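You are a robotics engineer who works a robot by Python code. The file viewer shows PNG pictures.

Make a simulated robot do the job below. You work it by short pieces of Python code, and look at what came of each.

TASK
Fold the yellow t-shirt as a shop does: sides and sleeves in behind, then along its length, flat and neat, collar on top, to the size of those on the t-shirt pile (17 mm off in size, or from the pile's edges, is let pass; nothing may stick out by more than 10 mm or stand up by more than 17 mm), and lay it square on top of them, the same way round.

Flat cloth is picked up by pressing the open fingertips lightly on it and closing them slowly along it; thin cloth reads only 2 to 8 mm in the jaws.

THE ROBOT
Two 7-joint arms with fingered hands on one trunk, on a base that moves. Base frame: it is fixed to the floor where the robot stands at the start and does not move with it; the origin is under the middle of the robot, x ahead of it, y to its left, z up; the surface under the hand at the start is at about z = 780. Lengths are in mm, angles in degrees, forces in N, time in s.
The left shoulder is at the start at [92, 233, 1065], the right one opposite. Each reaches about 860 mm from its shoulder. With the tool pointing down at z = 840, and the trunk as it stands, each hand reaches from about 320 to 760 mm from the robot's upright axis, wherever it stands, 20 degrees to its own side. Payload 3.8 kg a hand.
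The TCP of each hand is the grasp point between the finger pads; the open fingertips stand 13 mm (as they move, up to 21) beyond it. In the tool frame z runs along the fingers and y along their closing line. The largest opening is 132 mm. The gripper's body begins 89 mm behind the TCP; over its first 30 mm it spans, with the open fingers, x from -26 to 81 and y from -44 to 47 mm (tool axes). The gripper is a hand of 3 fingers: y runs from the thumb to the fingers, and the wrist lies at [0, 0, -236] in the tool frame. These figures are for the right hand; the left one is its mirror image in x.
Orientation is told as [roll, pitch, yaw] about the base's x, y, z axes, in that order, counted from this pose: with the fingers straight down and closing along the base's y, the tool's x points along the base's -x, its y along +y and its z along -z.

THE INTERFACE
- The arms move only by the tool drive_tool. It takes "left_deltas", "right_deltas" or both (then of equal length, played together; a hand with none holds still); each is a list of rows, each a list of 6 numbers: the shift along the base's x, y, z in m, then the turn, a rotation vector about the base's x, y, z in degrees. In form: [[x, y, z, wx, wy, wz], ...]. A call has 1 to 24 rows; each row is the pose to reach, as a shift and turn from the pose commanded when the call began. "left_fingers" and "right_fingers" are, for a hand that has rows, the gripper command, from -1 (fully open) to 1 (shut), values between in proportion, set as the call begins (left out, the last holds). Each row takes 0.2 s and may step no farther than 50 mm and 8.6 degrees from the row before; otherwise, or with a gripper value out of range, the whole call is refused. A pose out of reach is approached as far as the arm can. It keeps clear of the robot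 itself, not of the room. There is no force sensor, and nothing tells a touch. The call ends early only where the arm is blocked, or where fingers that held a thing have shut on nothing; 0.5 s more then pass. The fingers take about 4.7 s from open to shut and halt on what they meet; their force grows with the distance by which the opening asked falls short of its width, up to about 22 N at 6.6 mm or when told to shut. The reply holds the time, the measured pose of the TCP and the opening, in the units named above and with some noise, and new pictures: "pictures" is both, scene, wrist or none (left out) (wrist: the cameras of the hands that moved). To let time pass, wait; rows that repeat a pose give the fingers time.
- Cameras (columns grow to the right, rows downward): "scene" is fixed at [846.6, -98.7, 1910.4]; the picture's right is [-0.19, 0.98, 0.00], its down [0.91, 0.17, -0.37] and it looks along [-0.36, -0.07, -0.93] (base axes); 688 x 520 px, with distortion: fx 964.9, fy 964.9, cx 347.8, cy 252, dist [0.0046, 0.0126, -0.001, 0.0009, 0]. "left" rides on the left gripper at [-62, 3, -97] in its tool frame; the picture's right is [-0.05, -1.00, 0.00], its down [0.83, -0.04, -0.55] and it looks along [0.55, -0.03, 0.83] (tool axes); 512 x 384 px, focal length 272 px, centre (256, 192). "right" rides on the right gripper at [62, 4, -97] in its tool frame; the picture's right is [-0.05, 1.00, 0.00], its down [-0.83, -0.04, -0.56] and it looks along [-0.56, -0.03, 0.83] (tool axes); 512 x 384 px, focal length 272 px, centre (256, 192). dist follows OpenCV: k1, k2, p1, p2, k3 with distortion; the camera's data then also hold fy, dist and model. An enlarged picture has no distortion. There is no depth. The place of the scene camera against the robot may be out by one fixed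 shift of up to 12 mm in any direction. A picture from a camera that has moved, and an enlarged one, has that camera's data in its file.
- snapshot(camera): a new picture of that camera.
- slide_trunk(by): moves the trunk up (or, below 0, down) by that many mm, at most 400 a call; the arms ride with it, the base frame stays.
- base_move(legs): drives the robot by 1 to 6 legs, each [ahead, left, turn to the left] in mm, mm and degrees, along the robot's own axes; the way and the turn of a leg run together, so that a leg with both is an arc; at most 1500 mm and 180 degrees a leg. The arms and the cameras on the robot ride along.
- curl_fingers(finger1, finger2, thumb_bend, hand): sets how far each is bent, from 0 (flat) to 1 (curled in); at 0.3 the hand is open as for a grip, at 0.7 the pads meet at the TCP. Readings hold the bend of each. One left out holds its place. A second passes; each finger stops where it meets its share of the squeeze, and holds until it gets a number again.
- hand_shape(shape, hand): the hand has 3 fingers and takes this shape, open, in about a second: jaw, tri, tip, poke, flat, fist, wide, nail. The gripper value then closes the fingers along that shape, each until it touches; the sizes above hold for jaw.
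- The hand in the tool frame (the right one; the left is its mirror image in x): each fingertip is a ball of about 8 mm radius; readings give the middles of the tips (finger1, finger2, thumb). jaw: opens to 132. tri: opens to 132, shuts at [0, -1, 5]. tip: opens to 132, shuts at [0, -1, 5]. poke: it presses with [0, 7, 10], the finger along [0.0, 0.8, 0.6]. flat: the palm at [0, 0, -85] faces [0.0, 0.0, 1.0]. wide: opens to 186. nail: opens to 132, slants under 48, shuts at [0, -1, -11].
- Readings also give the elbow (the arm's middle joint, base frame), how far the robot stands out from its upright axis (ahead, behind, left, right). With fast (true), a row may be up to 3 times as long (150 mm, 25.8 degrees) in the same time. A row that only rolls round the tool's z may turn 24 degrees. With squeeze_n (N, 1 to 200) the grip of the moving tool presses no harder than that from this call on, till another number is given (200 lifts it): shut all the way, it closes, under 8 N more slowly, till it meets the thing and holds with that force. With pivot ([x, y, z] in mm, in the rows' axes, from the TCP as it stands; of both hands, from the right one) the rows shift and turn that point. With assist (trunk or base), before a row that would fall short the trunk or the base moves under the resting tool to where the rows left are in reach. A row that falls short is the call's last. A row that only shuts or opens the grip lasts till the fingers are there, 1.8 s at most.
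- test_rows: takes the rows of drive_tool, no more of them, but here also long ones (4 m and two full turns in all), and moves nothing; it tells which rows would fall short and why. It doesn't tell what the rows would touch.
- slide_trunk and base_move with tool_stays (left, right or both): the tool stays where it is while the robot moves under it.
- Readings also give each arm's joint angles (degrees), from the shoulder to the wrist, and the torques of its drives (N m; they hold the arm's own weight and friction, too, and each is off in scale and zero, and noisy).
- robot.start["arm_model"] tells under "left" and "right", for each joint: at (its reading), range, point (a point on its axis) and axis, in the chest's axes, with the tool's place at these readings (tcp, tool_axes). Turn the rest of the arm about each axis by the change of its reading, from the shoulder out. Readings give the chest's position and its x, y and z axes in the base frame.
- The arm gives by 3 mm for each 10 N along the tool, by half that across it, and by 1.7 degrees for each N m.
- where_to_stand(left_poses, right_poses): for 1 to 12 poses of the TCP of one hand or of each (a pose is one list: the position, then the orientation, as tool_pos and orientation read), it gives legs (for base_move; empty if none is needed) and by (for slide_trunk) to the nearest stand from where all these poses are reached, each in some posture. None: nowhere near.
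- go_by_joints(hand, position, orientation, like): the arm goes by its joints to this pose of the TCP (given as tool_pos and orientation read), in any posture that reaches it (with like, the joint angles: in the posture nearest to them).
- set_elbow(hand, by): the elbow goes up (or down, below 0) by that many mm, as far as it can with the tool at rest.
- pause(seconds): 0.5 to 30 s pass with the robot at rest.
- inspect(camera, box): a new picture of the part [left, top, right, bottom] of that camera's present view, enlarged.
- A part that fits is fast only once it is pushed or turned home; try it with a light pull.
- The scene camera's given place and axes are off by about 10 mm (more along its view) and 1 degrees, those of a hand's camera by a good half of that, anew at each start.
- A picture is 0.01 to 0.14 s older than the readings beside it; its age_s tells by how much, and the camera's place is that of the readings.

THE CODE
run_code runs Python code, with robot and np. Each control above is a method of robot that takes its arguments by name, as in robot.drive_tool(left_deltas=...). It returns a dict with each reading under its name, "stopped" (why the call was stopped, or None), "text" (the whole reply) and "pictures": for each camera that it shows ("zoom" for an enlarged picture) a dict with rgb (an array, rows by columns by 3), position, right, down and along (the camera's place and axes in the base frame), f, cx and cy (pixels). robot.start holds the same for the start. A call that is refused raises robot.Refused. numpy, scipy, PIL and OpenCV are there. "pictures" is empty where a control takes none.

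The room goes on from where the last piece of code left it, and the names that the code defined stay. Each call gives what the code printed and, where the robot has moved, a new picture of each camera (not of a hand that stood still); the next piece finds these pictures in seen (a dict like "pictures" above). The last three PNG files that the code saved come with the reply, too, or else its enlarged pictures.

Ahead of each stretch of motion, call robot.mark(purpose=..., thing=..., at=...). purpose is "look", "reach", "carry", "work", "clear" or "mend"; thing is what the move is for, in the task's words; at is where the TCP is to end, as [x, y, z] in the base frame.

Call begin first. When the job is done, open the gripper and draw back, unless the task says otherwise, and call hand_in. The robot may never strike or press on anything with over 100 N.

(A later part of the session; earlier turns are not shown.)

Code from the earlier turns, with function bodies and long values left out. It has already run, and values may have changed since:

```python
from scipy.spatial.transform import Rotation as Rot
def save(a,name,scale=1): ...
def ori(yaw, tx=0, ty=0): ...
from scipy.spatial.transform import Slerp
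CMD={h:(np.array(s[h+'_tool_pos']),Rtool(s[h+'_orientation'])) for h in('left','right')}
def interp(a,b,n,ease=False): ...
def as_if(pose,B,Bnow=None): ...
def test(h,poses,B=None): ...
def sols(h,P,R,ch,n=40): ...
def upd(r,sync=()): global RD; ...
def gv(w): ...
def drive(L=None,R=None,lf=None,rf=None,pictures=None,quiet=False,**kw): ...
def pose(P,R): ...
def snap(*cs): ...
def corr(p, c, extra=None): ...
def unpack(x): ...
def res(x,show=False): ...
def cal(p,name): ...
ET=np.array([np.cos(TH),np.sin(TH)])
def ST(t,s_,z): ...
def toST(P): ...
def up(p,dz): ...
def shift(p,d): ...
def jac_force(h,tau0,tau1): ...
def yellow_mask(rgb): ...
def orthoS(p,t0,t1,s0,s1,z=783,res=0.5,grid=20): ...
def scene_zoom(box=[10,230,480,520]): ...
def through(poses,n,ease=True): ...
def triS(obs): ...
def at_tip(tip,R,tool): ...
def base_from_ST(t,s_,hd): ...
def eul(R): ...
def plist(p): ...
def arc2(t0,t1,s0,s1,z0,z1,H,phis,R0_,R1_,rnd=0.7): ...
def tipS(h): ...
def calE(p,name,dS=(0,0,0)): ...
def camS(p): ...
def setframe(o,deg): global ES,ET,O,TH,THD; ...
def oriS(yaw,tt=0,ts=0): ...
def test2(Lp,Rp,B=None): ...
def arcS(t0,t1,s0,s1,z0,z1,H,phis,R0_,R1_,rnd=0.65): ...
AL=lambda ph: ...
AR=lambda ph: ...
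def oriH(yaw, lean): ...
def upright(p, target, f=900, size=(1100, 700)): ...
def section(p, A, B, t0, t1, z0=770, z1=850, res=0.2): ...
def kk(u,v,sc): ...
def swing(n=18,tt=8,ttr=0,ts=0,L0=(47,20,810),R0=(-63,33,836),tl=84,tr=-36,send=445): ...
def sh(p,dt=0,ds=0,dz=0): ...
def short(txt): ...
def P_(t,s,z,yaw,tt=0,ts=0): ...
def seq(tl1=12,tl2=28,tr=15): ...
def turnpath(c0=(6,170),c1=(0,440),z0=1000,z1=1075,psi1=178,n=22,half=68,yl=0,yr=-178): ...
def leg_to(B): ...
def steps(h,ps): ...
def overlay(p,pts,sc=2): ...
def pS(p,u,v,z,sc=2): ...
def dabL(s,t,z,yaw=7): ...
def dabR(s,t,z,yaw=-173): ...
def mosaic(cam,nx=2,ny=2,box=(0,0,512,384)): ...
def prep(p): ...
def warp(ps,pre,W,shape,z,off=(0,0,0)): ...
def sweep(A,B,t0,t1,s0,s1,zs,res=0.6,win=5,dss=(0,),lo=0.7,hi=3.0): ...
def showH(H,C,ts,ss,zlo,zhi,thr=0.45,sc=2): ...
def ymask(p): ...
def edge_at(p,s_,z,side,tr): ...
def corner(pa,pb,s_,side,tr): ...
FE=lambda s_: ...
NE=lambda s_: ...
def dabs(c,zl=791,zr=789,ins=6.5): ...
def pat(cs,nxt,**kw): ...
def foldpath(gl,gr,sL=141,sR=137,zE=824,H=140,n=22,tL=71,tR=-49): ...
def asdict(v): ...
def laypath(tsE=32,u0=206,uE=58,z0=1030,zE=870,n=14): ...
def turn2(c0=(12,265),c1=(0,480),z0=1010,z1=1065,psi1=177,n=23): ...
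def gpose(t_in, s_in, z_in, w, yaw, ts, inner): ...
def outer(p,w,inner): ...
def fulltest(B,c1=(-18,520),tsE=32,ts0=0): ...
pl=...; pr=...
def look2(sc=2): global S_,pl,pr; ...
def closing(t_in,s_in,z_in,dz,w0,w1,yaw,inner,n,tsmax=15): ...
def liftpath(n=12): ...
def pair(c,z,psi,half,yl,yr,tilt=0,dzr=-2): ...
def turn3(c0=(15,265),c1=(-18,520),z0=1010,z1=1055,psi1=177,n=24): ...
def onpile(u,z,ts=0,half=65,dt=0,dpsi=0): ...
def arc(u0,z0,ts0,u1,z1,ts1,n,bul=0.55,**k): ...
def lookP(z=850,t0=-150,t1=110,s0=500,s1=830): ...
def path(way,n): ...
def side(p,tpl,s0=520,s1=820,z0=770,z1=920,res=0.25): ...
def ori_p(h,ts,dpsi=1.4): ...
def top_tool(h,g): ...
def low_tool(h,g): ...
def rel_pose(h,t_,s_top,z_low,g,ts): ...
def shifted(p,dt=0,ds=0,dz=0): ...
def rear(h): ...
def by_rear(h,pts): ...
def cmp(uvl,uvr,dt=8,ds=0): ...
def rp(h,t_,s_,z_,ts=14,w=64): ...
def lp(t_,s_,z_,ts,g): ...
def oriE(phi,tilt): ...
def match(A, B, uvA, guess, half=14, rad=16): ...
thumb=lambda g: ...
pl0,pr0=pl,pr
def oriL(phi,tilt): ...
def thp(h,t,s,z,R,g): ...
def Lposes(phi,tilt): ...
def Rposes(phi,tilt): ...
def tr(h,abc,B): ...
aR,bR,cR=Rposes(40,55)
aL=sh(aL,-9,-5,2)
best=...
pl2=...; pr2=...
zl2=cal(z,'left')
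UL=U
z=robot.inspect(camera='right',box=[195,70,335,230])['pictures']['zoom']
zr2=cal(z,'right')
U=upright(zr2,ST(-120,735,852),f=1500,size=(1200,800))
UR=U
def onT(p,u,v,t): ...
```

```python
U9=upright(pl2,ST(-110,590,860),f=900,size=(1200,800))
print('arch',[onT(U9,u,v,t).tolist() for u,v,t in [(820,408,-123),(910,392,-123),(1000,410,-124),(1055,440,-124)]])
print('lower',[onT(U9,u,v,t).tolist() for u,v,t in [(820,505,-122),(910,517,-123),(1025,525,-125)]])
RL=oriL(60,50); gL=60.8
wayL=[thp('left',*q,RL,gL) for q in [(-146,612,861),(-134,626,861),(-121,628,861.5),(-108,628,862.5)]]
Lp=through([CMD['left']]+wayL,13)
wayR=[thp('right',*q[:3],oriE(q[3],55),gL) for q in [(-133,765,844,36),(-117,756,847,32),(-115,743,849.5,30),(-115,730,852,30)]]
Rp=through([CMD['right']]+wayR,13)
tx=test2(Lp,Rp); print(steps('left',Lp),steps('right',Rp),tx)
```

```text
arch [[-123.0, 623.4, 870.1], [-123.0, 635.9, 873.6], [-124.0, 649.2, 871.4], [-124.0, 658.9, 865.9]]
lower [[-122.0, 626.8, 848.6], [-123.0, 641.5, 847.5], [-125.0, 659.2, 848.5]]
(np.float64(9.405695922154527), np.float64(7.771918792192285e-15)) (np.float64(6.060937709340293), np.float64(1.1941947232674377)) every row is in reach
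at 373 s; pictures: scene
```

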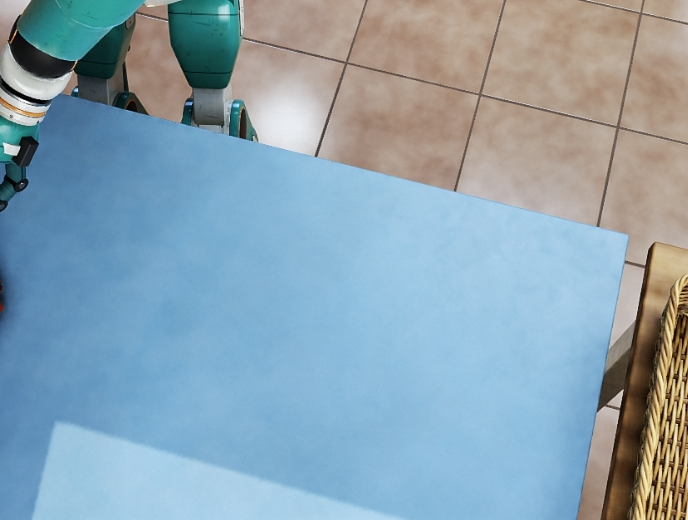

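```python
wayL=[thp('left',*q,RL,gL) for q in [(-147,614,862.5),(-135,630,862.5),(-121,632,863),(-108,631,864)]]
Lp=through([CMD['left']]+wayL,13)
tx=test2(Lp,Rp); print(tx)
if 'every row' in tx:
    robot.mark(purpose='reach',thing='yellow t-shirt',at=Lp[-1][0].round(0).tolist())
    drive(L=Lp,R=Rp)
    look2(); pl3,pr3=pl,pr
    a=upright(pl,ST(-110,615,862),f=700,size=(900,700))['rgb']; b=upright(pr,ST(-115,715,860),f=700,size=(900,700))['rgb']; save(np.hstack([a,b]),'a.png')
```

```text
every row is in reach
left t 376.0 pos [545.0, -695.8, 890.0] err [ 0.2  0.5 -0.2] ori [49.9, -0.1, -121.1] w 44.2 tips [[-11.6, 29.8, 5.2], [12.5, 29.7, 6.2], [-0.2, -31.4, 3.9]] 
   q [143.7, 20.4, -125.8, 111.3, 27.8, -41.6, 132.0] tau [9.02, 9.29, 2.88, -0.17, -0.2, -0.32, 0.02]
right t 376.0 pos [529.8, -775.2, 878.7] err [ 0.6 -0.1 -0.8] ori [55.1, 0.1, -31.2] w 44.2 tips [[11.9, 30.0, 4.9], [-11.3, 29.9, 4.3], [-0.2, -31.7, 4.7]] 
   q [24.2, 74.6, -9.2, 122.9, 88.3, -39.4, -20.3] tau [8.02, 14.71, 5.94, 2.0, 0.2, 0.85, -0.04]
[[-79.6, 660.1, 909.5], [-66.9, 639.6, 908.7], [-108.9, 630.1, 863.5]] [[-107.2, 693.9, 900.5], [-87.4, 706.0, 900.7], [-114.6, 730.6, 850.0]]
at 376 s; pictures: scene, right, left, b.png, c.png, a.png
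```

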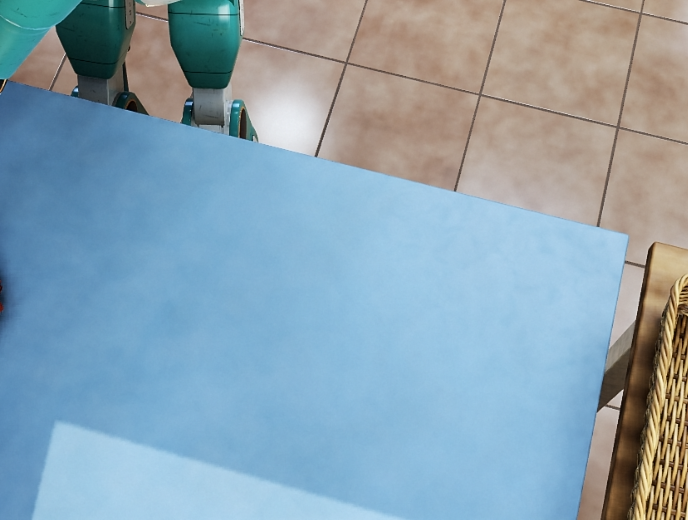

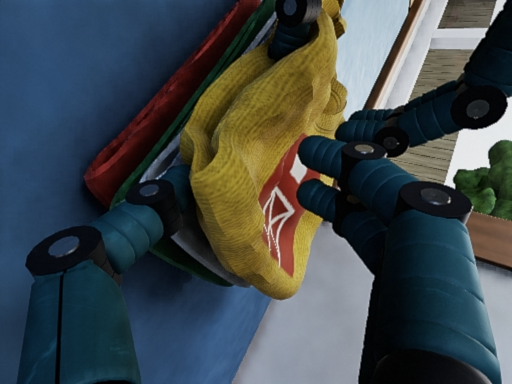

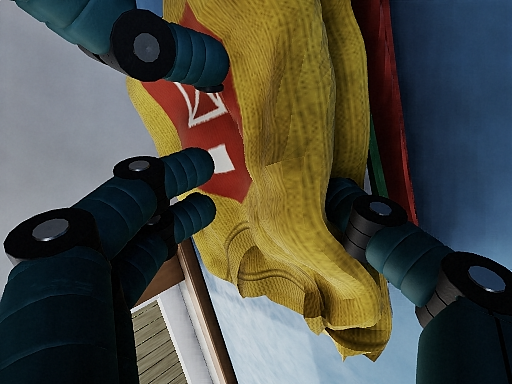

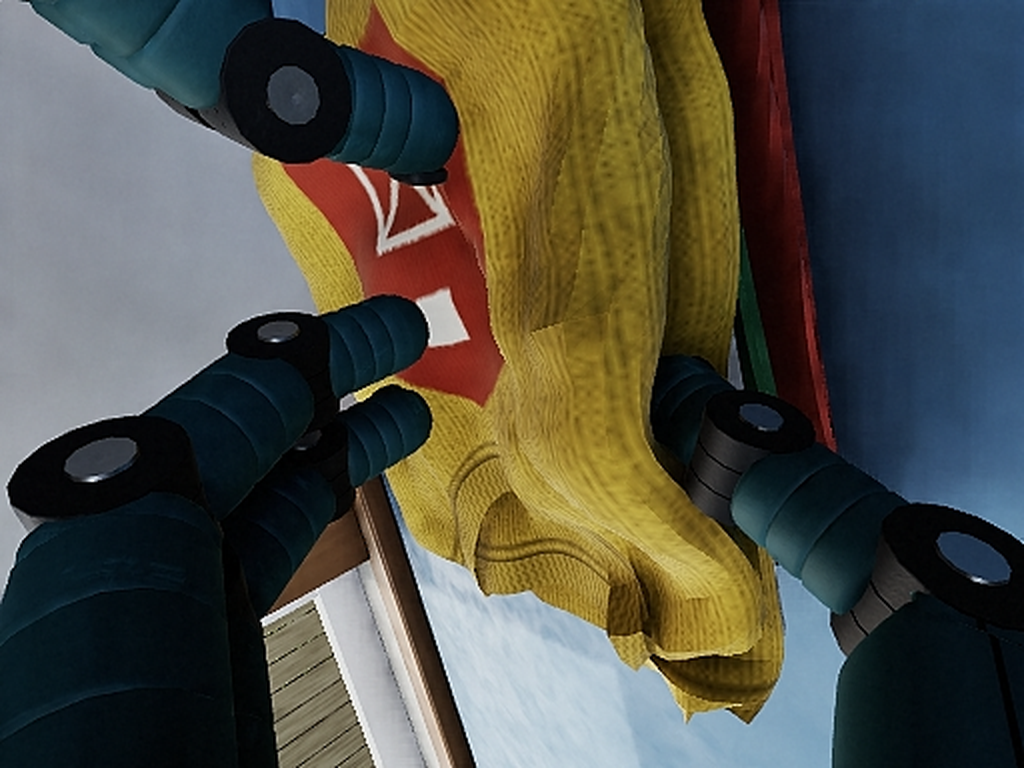

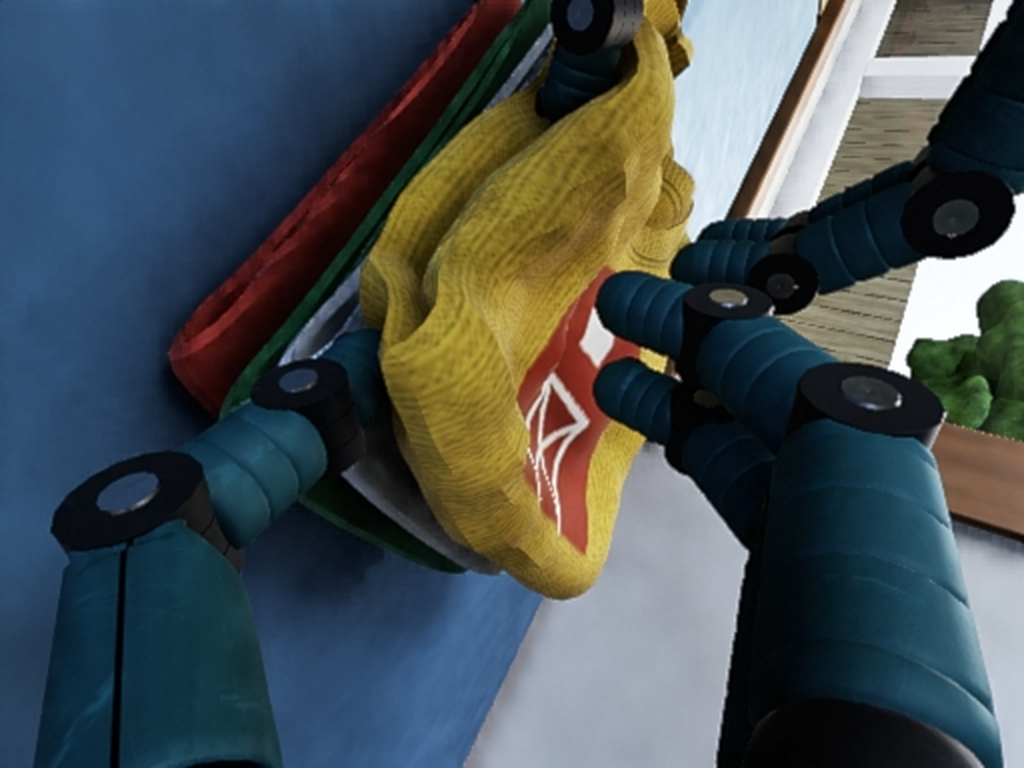

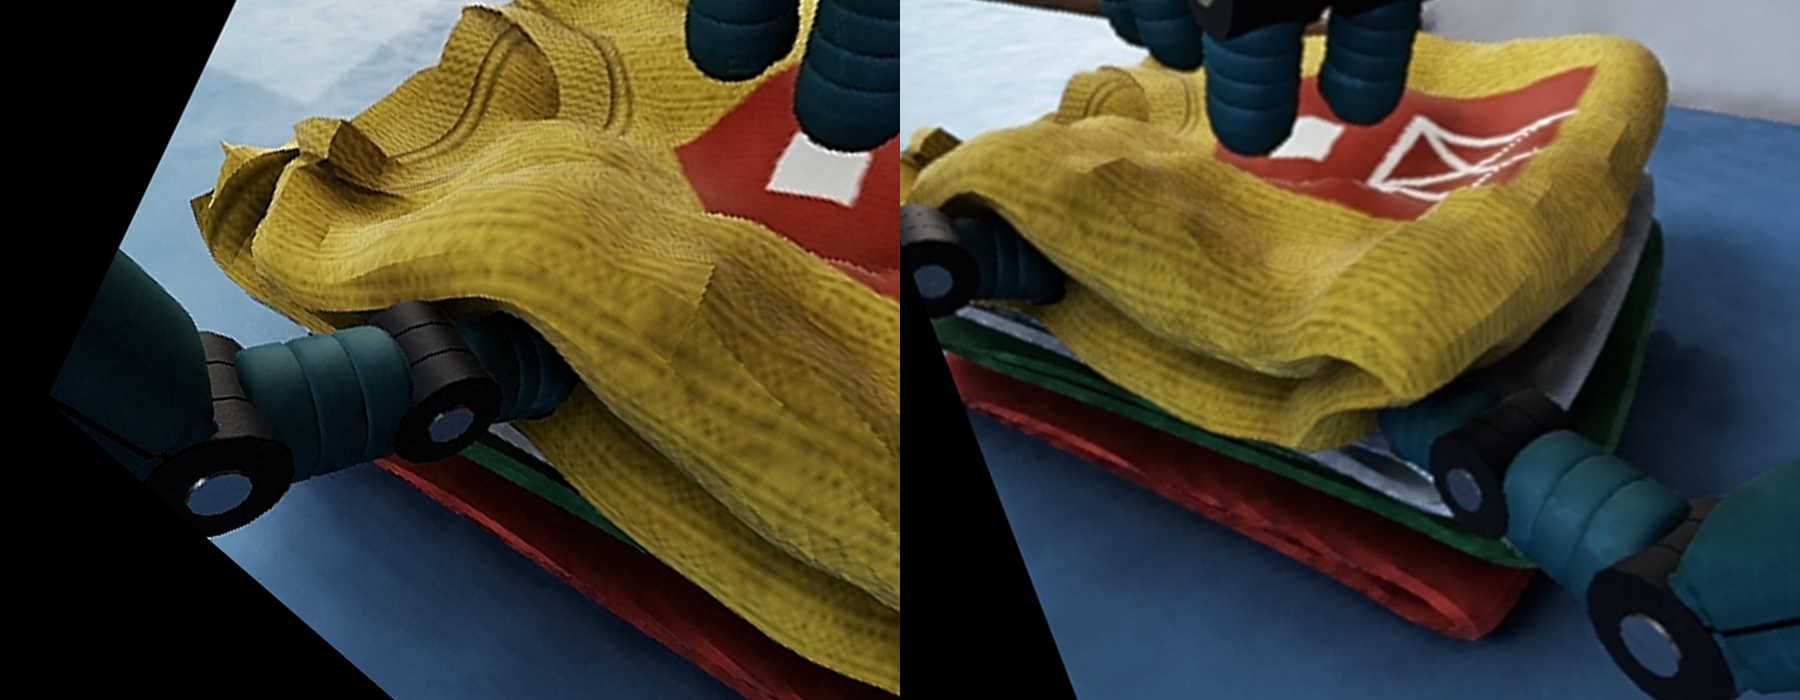

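```python
for z in (862,866,870): print('fold corner',pS(pr,386,355,z),' fold underside silhouette',pS(pr,400,430,z-6),pS(pr,430,510,z-8))
for z in (846,850,854): print('lower edge',pS(pr,360,275,z),pS(pr,380,330,z+6))
for z in (872,876,880): print('top edge L',pS(pl,660,350,z),pS(pl,650,430,z),pS(pl,700,505,z+2))
print('corner by t',[onT(pr,*kk(386,355,2),t).tolist() for t in (-128,-122,-116)])
print('X corner',triS([(pr,*kk(556,372,2)),(pl,*kk(380,250,2))]), 'print far corner',triS([(pr,*kk(585,553,2)),(pr2,*kk(668,460,2))]))
z=robot.inspect(camera='right',box=[130,110,290,260])['pictures']['zoom']; zr3=cal(z,'right')
U=upright(zr3,ST(-115,730,858),f=1100,size=(1200,800)); save(U['rgb'],'a.png')
save(np.hstack([orthoS(pl,-150,60,520,780,z=872,res=0.33),orthoS(pr,-150,60,520,780,z=868,res=0.33)]),'b.png')
```

```text
fold corner [-124.4  729.4  862. ]  fold underside silhouette [-100.   738.5  856. ] [-66.3 750.7 854. ]
fold corner [-128.5  730.7  866. ]  fold underside silhouette [-104.9  739.4  860. ] [-72.7 751.  858. ]
fold corner [-132.6  732.1  870. ]  fold underside silhouette [-109.9  740.2  864. ] [-79.1 751.3 862. ]
lower edge [-128.7  714.8  846. ] [-120.1  722.7  852. ]
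lower edge [-131.9  716.6  850. ] [-124.   724.2  856. ]
lower edge [-135.2  718.3  854. ] [-127.8  725.7  860. ]
top edge L [-112.3  641.5  872. ] [-104.6  624.3  872. ] [-114.5  609.3  874. ]
top edge L [-115.7  642.5  876. ] [-108.3  626.   876. ] [-117.8  611.8  878. ]
top edge L [-119.   643.4  880. ] [-112.   627.8  880. ] [-121.2  614.3  882. ]
corner by t [[-128.0, 730.6, 865.5], [-122.0, 728.6, 859.7], [-116.0, 726.6, 853.8]]
X corner (array([-33. , 684.2, 868.9]), [[18.3, 8.0], [22.9, -7.9]]) print far corner (array([ 46. , 732.5, 869.4]), [[0.1, 2.0], [-0.2, -1.6]])
at 376 s; pictures: a.png, b.png
```

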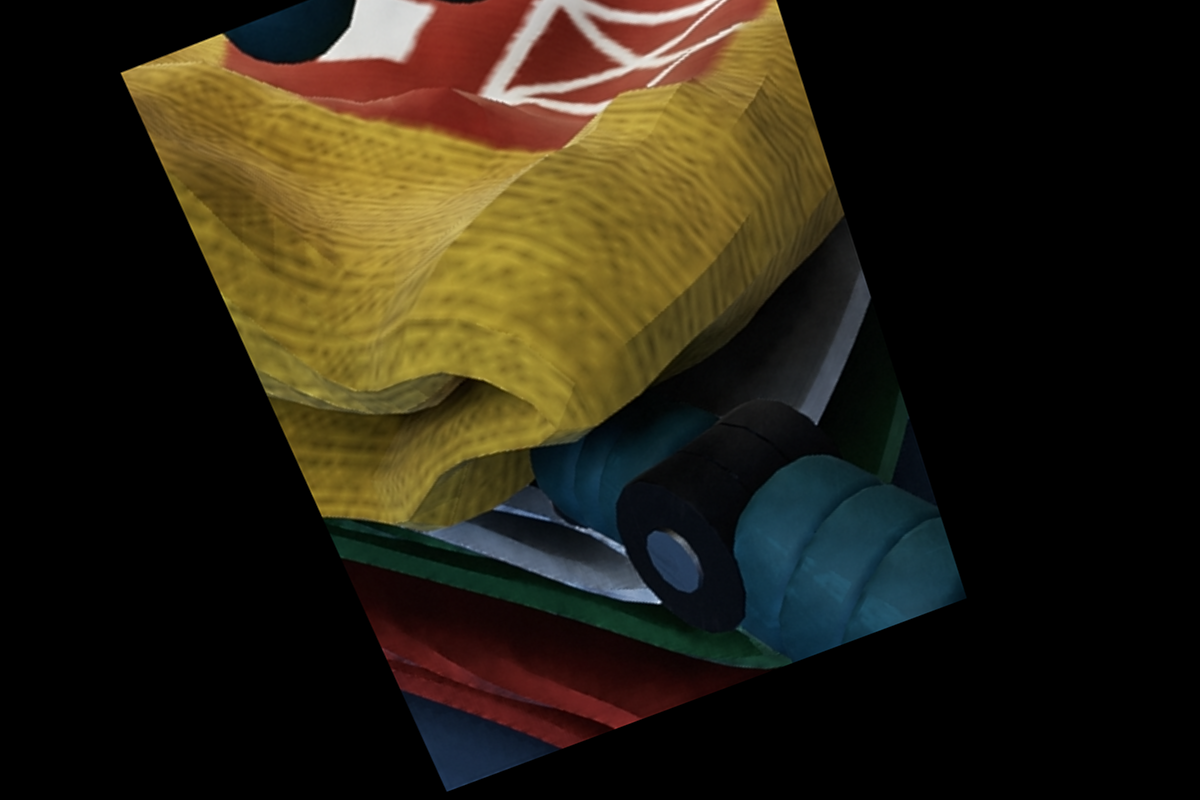

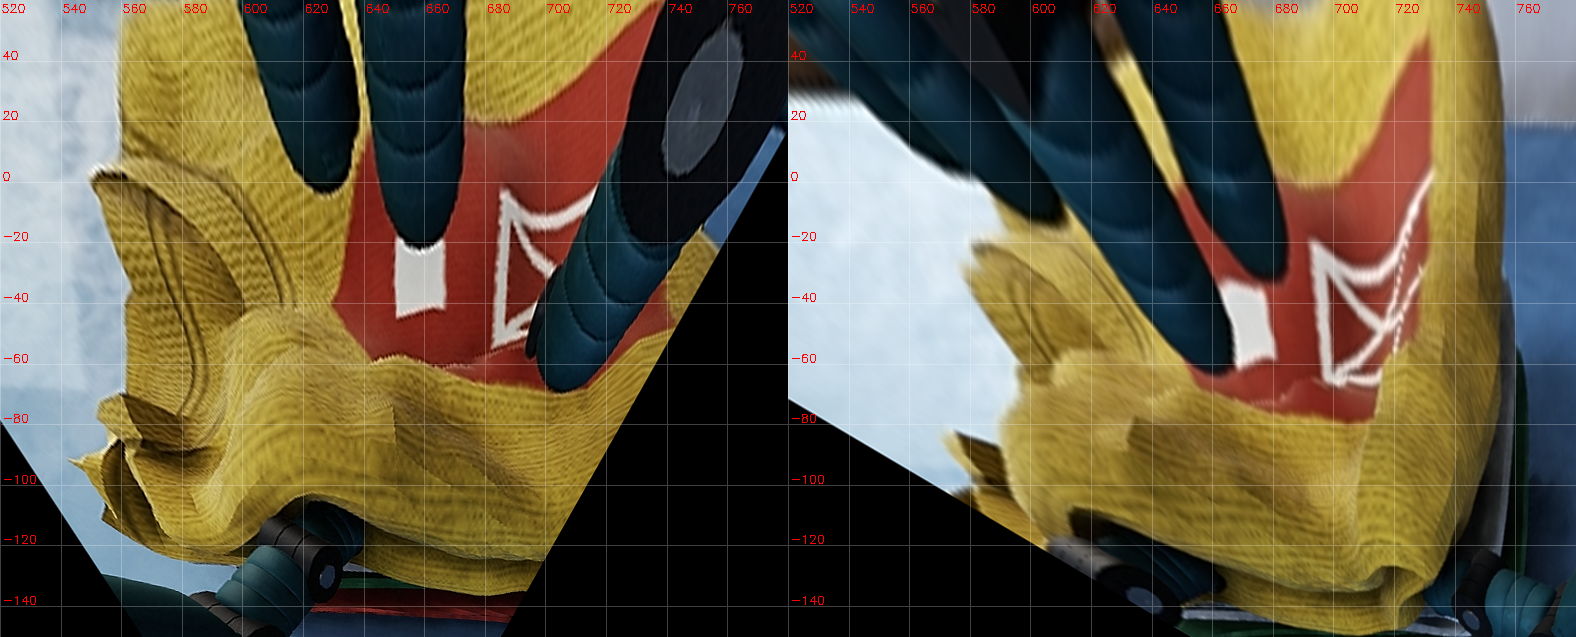

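```python
def closeL(q0,q1,R0_,R1_,g0,n,h='left',g1=20.4,rate=28):
    out=[]; sl=Slerp([0,1],Rot.from_matrix([R0_,R1_]))
    for i in range(n):
        u=min(1,(i+1)/max(1,n*0.5)); g=max(g1,g0-rate*0.2*(i+0.8))
        q=np.array(q0)*(1-u)+np.array(q1)*u
        out.append(thp(h,*q,sl(u).as_matrix(),g))
    return out
RL2=oriL(55,50)
Lp=closeL((-108,631,864),(-107,629,873),RL,RL2,60.8,10)
gR=76.6
Rp=[]
key=[(-115,730,852,30),(-119,744,849,31),(-133,753,842,34),(-149,742,836,38),(-150,722,834,40)]
kp=through([thp('right',*q[:3],oriE(q[3],55),60.8) for q in key],10)
for i,p in enumerate(kp):
    g=min(gR,60.8+5.6*(i+0.7)); Rp.append(at_tip(p[0]+p[1]@np.array([0,-30.4,4.5]),p[1],[0,-g/2,4.5]))
print(steps('left',Lp),steps('right',Rp),test2(Lp,Rp))
Lq=[Lp[-1]]*4; Rq=[Rp[-1],thp('right',-128,710,833,oriE(40,55),gR),thp('right',-124,710,848,oriE(40,55),gR),thp('right',-124,710,848,oriE(40,55),20)]
print(test2(Lp+Lq,Rp+Rq))
```

```text
(np.float64(2.7999999999999847), np.float64(1.0000000000000107)) (np.float64(8.83332313751283), np.float64(1.578619280541939)) every row is in reach
every row is in reach
at 376 s; pictures: scene
```

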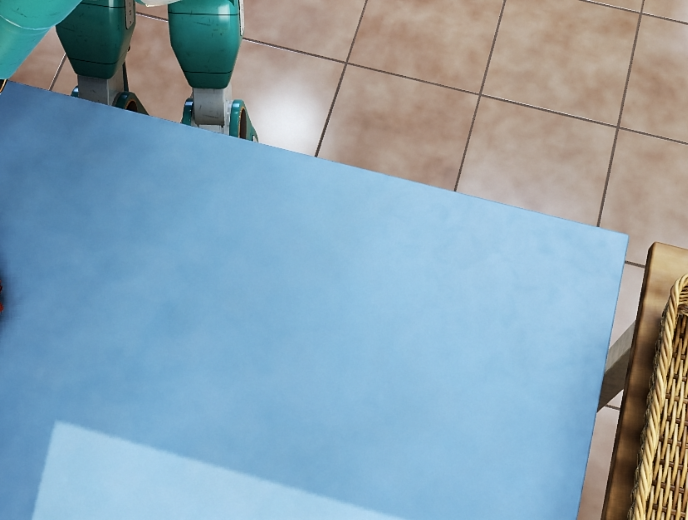

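```python
robot.mark(purpose='mend',thing='yellow t-shirt',at=Lp[-1][0].round(0).tolist())
drive(L=Lp,R=Rp,lf=1,rf=gv(60),squeeze_n=200)
def sides(tl=(-110,615,862),tr_=(-115,715,860),f=700):
    global Ul,Ur
    look2(); Ul=upright(pl,ST(*tl),f=f,size=(900,700)); Ur=upright(pr,ST(*tr_),f=f,size=(900,700)); save(np.hstack([Ul['rgb'],Ur['rgb']]),'a.png')
sides(); pl4,pr4=pl,pr
```

```text
left t 378.5 pos [535.5, -687.9, 883.1] err [ 0.9 -0.  -0.6] ori [49.9, 0.0, -126.0] w 0.0 tips [[-11.9, 9.6, 6.9], [11.6, 8.8, 6.7], [-0.1, -9.0, 6.1]] 
   q [141.2, 23.8, -125.9, 114.0, 20.9, -40.5, 130.6] tau [8.42, 7.84, 3.35, -0.22, -0.3, -0.23, -0.01]
right t 378.5 pos [500.1, -764.0, 867.8] err [ 0.8  0.4 -0.2] ori [54.9, 0.0, -41.3] w 59.8 tips [[12.2, 37.9, 5.0], [-12.5, 38.4, 5.3], [0.4, -38.7, 3.5]] 
   q [17.2, 70.4, -7.4, 134.7, 59.6, -40.9, 8.0] tau [5.92, 13.32, 5.4, 2.77, 0.07, 0.92, -0.03]
[[-100.9, 647.1, 886.0], [-88.0, 627.5, 885.5], [-104.5, 630.2, 872.3]] [[-130.0, 679.9, 895.9], [-110.8, 695.4, 896.2], [-150.3, 722.1, 834.1]]
at 379 s; pictures: scene, right, left, b.png, c.png, a.png
```

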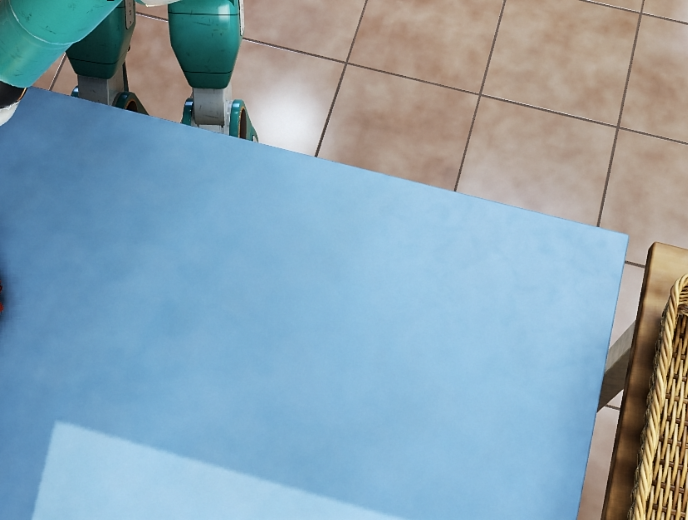

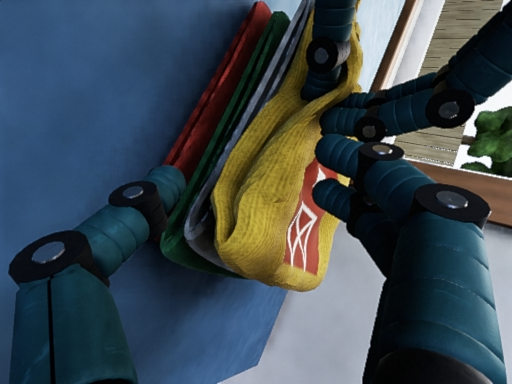

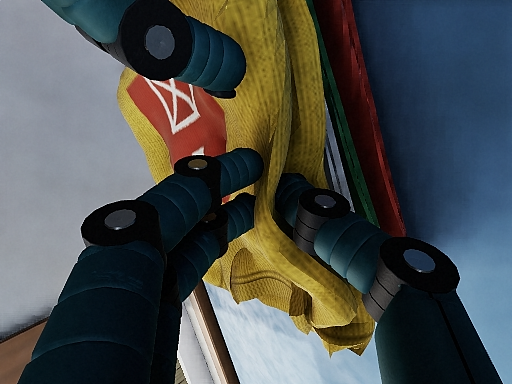

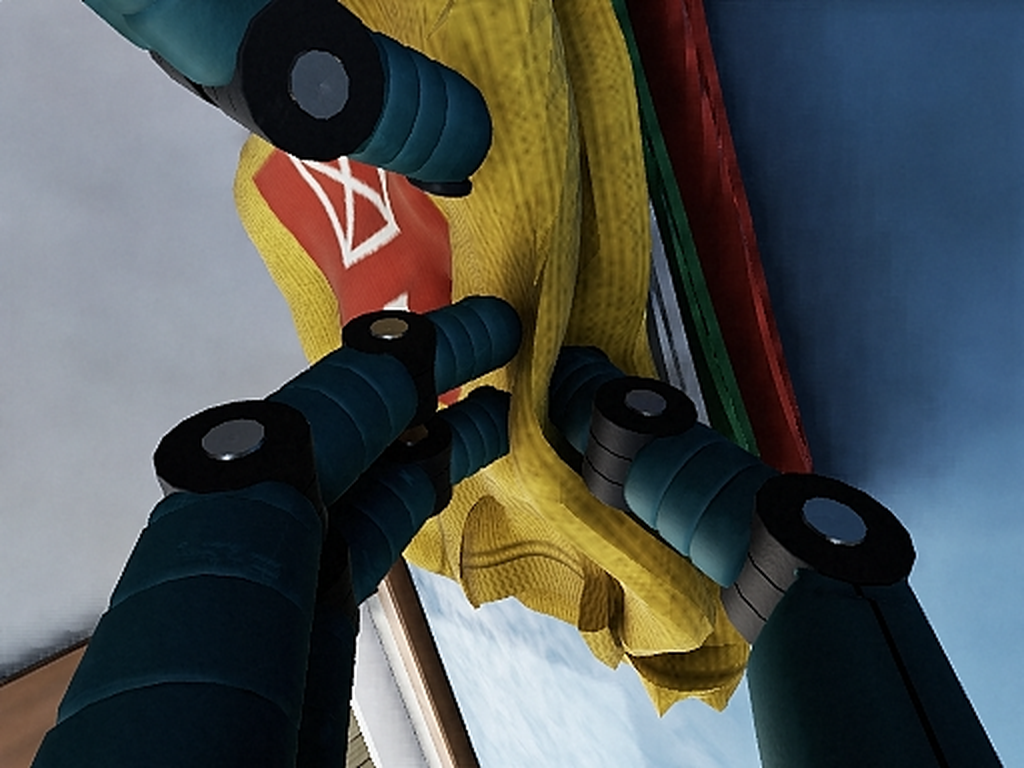

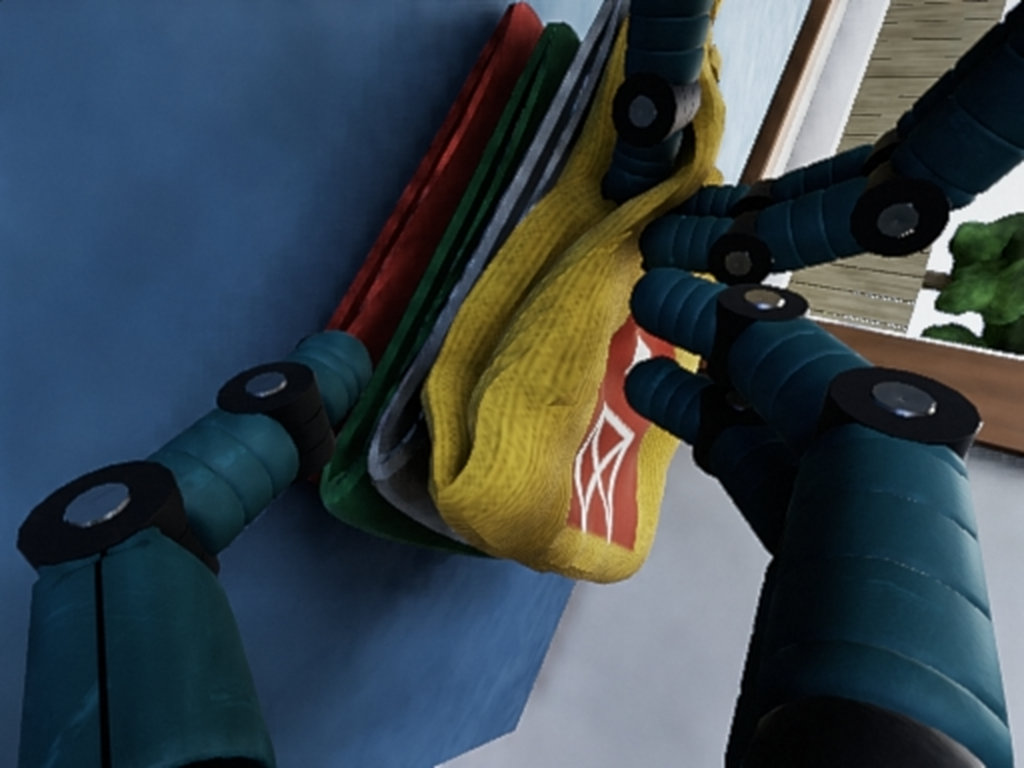

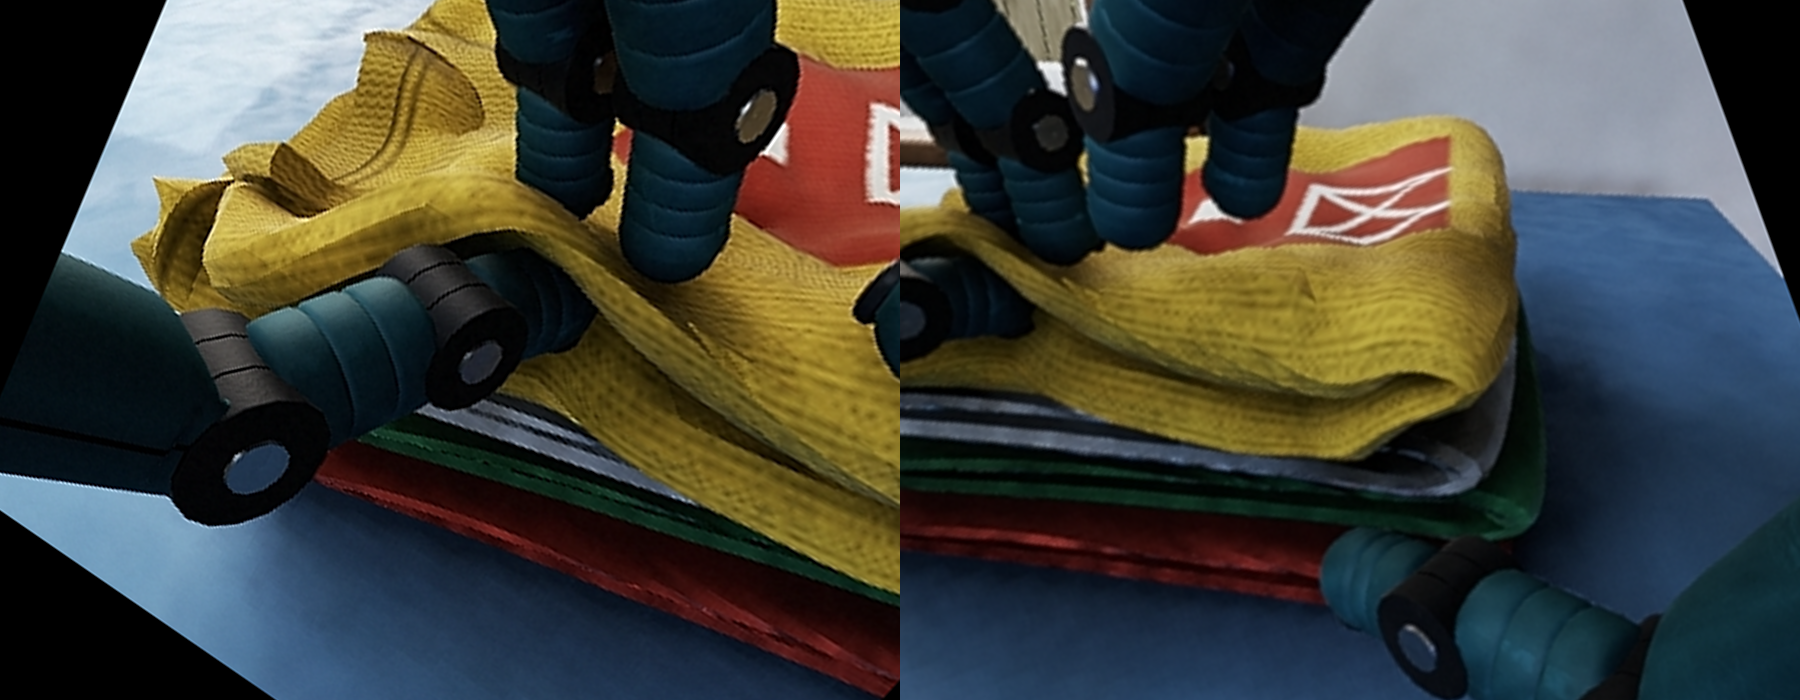

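```python
RR=oriE(40,55)
Rp=through([CMD['right']]+[thp('right',*q,RR,gR) for q in [(-139,716,828),(-128,713,828),(-125,713,837),(-122,713,847)]],10)
tx=test('right',Rp); print(short(tx))
if 'every row' in tx:
    robot.mark(purpose='reach',thing='yellow t-shirt',at=Rp[-1][0].round(0).tolist())
    drive(R=Rp); sides(); pl5,pr5=pl,pr
```

```text
every row is in reach
right fingertips at the last pose, as now bent (base frame): [[536.0, -728.0, 909.0], [555.0, -744.0, 909.0], [516.0, -770.0, 846.0]]
right t 382.4 pos [528.7, -755.6, 880.8] err [ 1.3  0.4 -0.2] ori [54.9, 0.0, -41.2] w 59.8 tips [[12.2, 37.9, 5.0], [-12.5, 38.4, 5.3], [0.4, -38.7, 3.5]] 
   q [25.4, 69.7, -10.5, 130.9, 62.3, -43.6, 7.6] tau [8.2, 12.32, 5.31, 2.39, 0.0, 0.72, 0.01]
[[-101.2, 646.6, 884.6], [-88.8, 625.8, 884.1], [-105.0, 629.0, 872.1]] [[-101.7, 671.0, 908.9], [-82.4, 686.5, 909.2], [-121.8, 713.2, 847.1]]
at 382 s; pictures: scene, right, b.png, c.png, a.png
```

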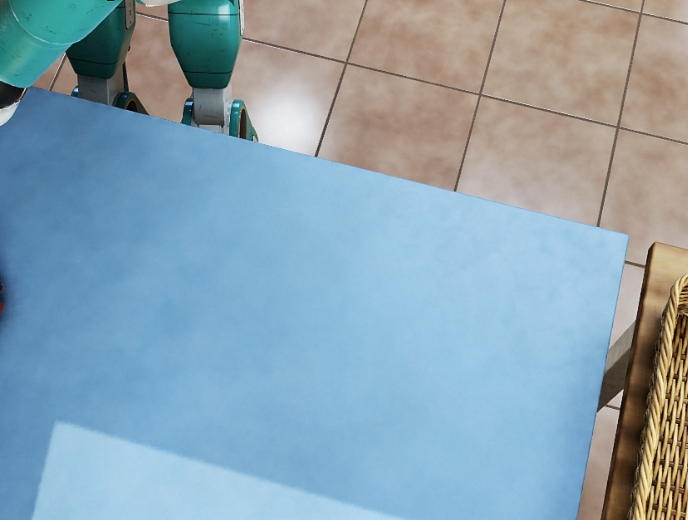

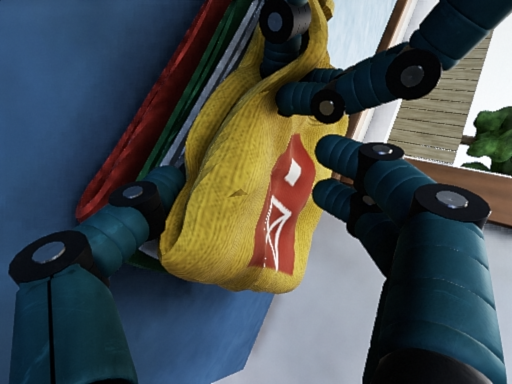

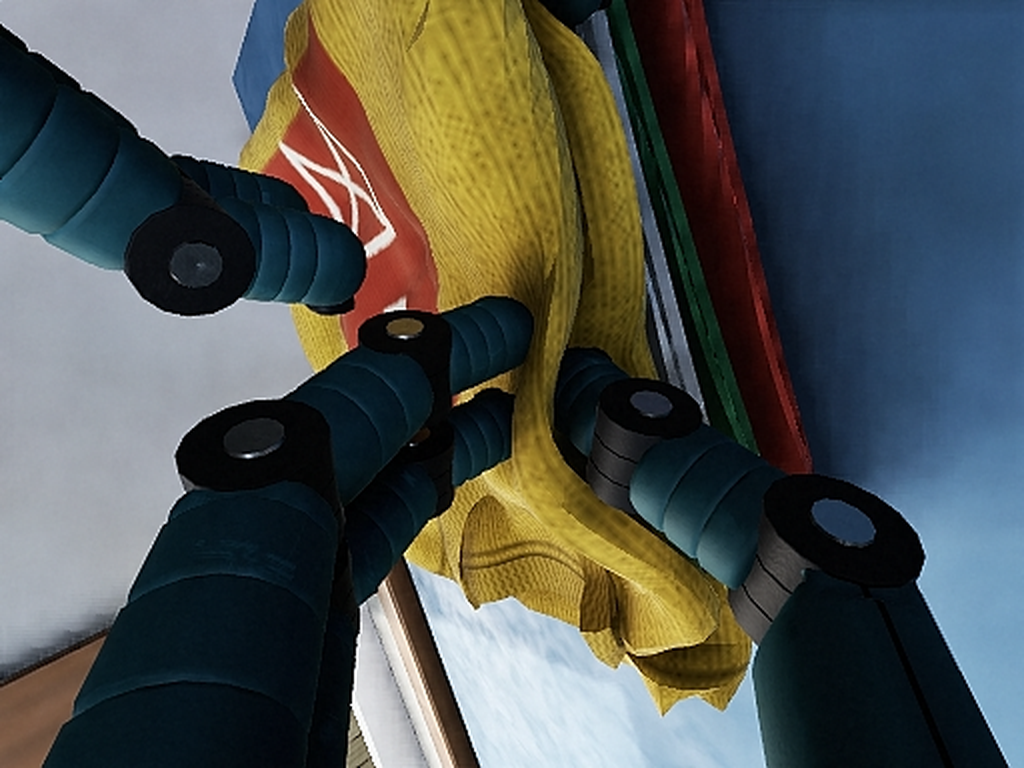

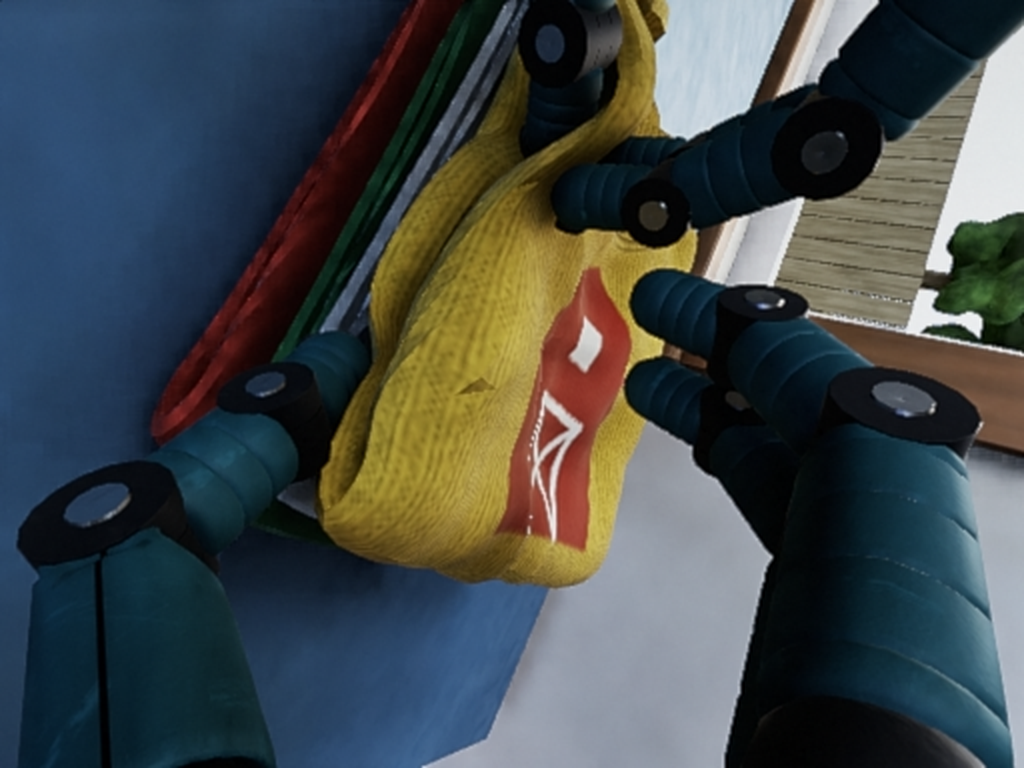

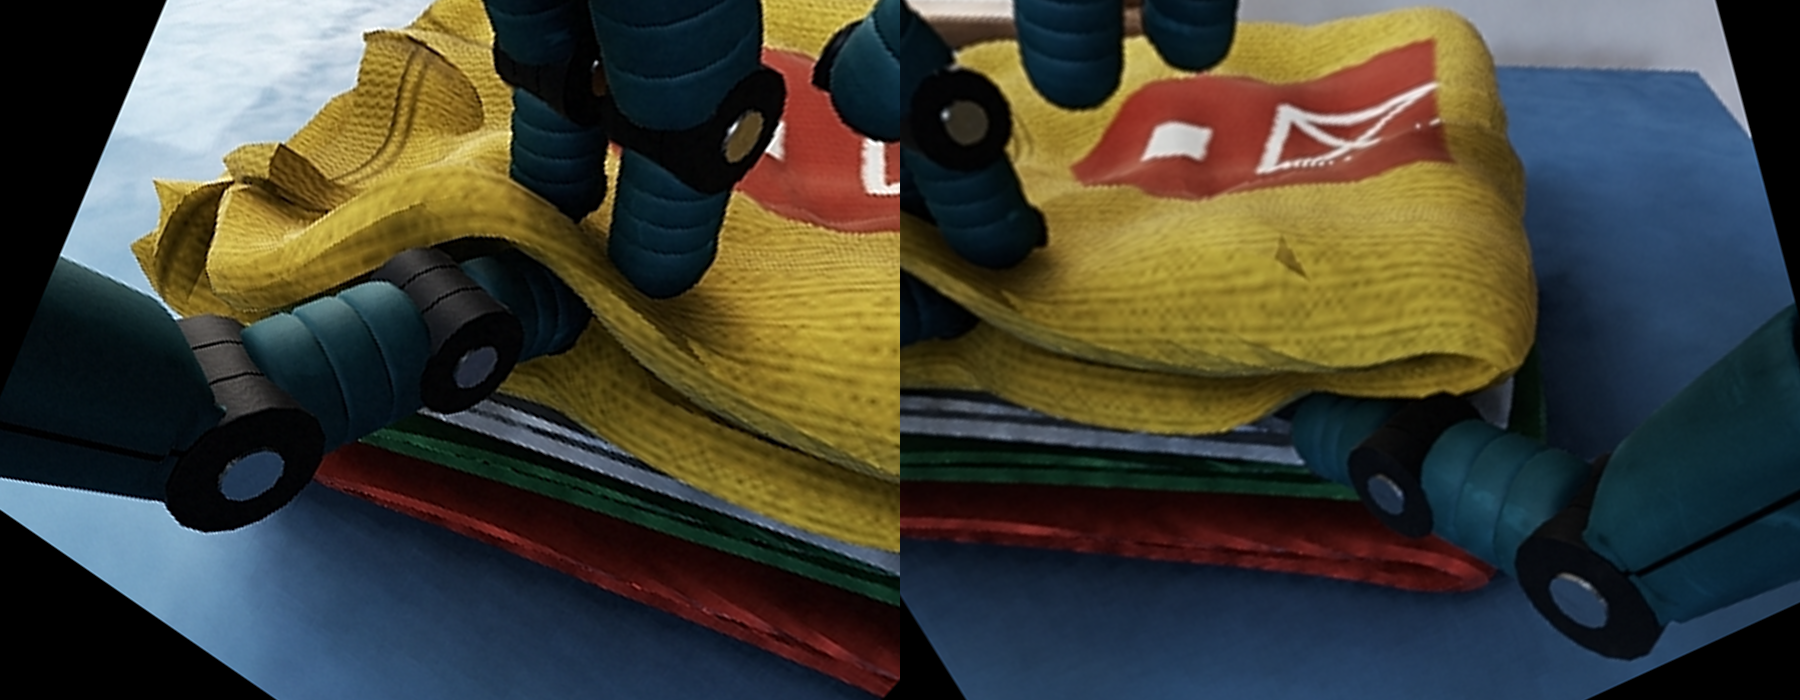

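```python
Rp=closeL((-122,713,847),(-122,713,849),RR,RR,gR,9,h='right',g1=30.6)
tx=test('right',Rp); print(short(tx))
if 'every row' in tx:
    robot.mark(purpose='mend',thing='yellow t-shirt',at=Rp[-1][0].round(0).tolist())
    drive(R=Rp,rf=gv(14))
    Rp=interp(CMD['right'],thp('right',-121,712,850,RR,22),6)
    drive(R=Rp,rf=1,squeeze_n=1.5)
    sides(); pl6,pr6=pl,pr
```

```text
every row is in reach
right fingertips at the last pose, as now bent (base frame): [[528.0, -738.0, 892.0], [546.0, -754.0, 892.0], [507.0, -780.0, 829.0]]
right t 384.8 pos [519.4, -765.3, 863.2] err [ 0.6  0.6 -0.9] ori [55.0, 0.0, -41.2] w 11.2 tips [[13.0, 13.4, 5.2], [-11.4, 12.1, 5.1], [0.3, -12.2, 2.8]] 
   q [20.8, 70.0, -10.0, 130.8, 61.8, -40.4, 5.5] tau [5.93, 13.74, 5.45, 2.02, 0.01, 0.57, 0.0]
right t 386.2 pos [519.3, -766.0, 861.1] err [ 1.1  0.8 -0.5] ori [54.9, 0.0, -41.2] w 11.2 tips [[13.0, 13.4, 5.2], [-11.4, 12.1, 5.1], [-0.6, -13.3, 2.7]] 
   q [20.6, 70.0, -10.1, 130.6, 61.8, -40.1, 5.1] tau [6.73, 12.07, 5.06, 1.89, -0.15, 0.71, 0.04]
[[-101.5, 646.1, 884.6], [-89.1, 625.3, 884.1], [-105.3, 628.5, 872.1]] [[-120.4, 691.7, 869.1], [-102.3, 708.0, 868.1], [-121.2, 713.7, 848.7]]
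at 386 s; pictures: scene, right, b.png, c.png, a.png
```

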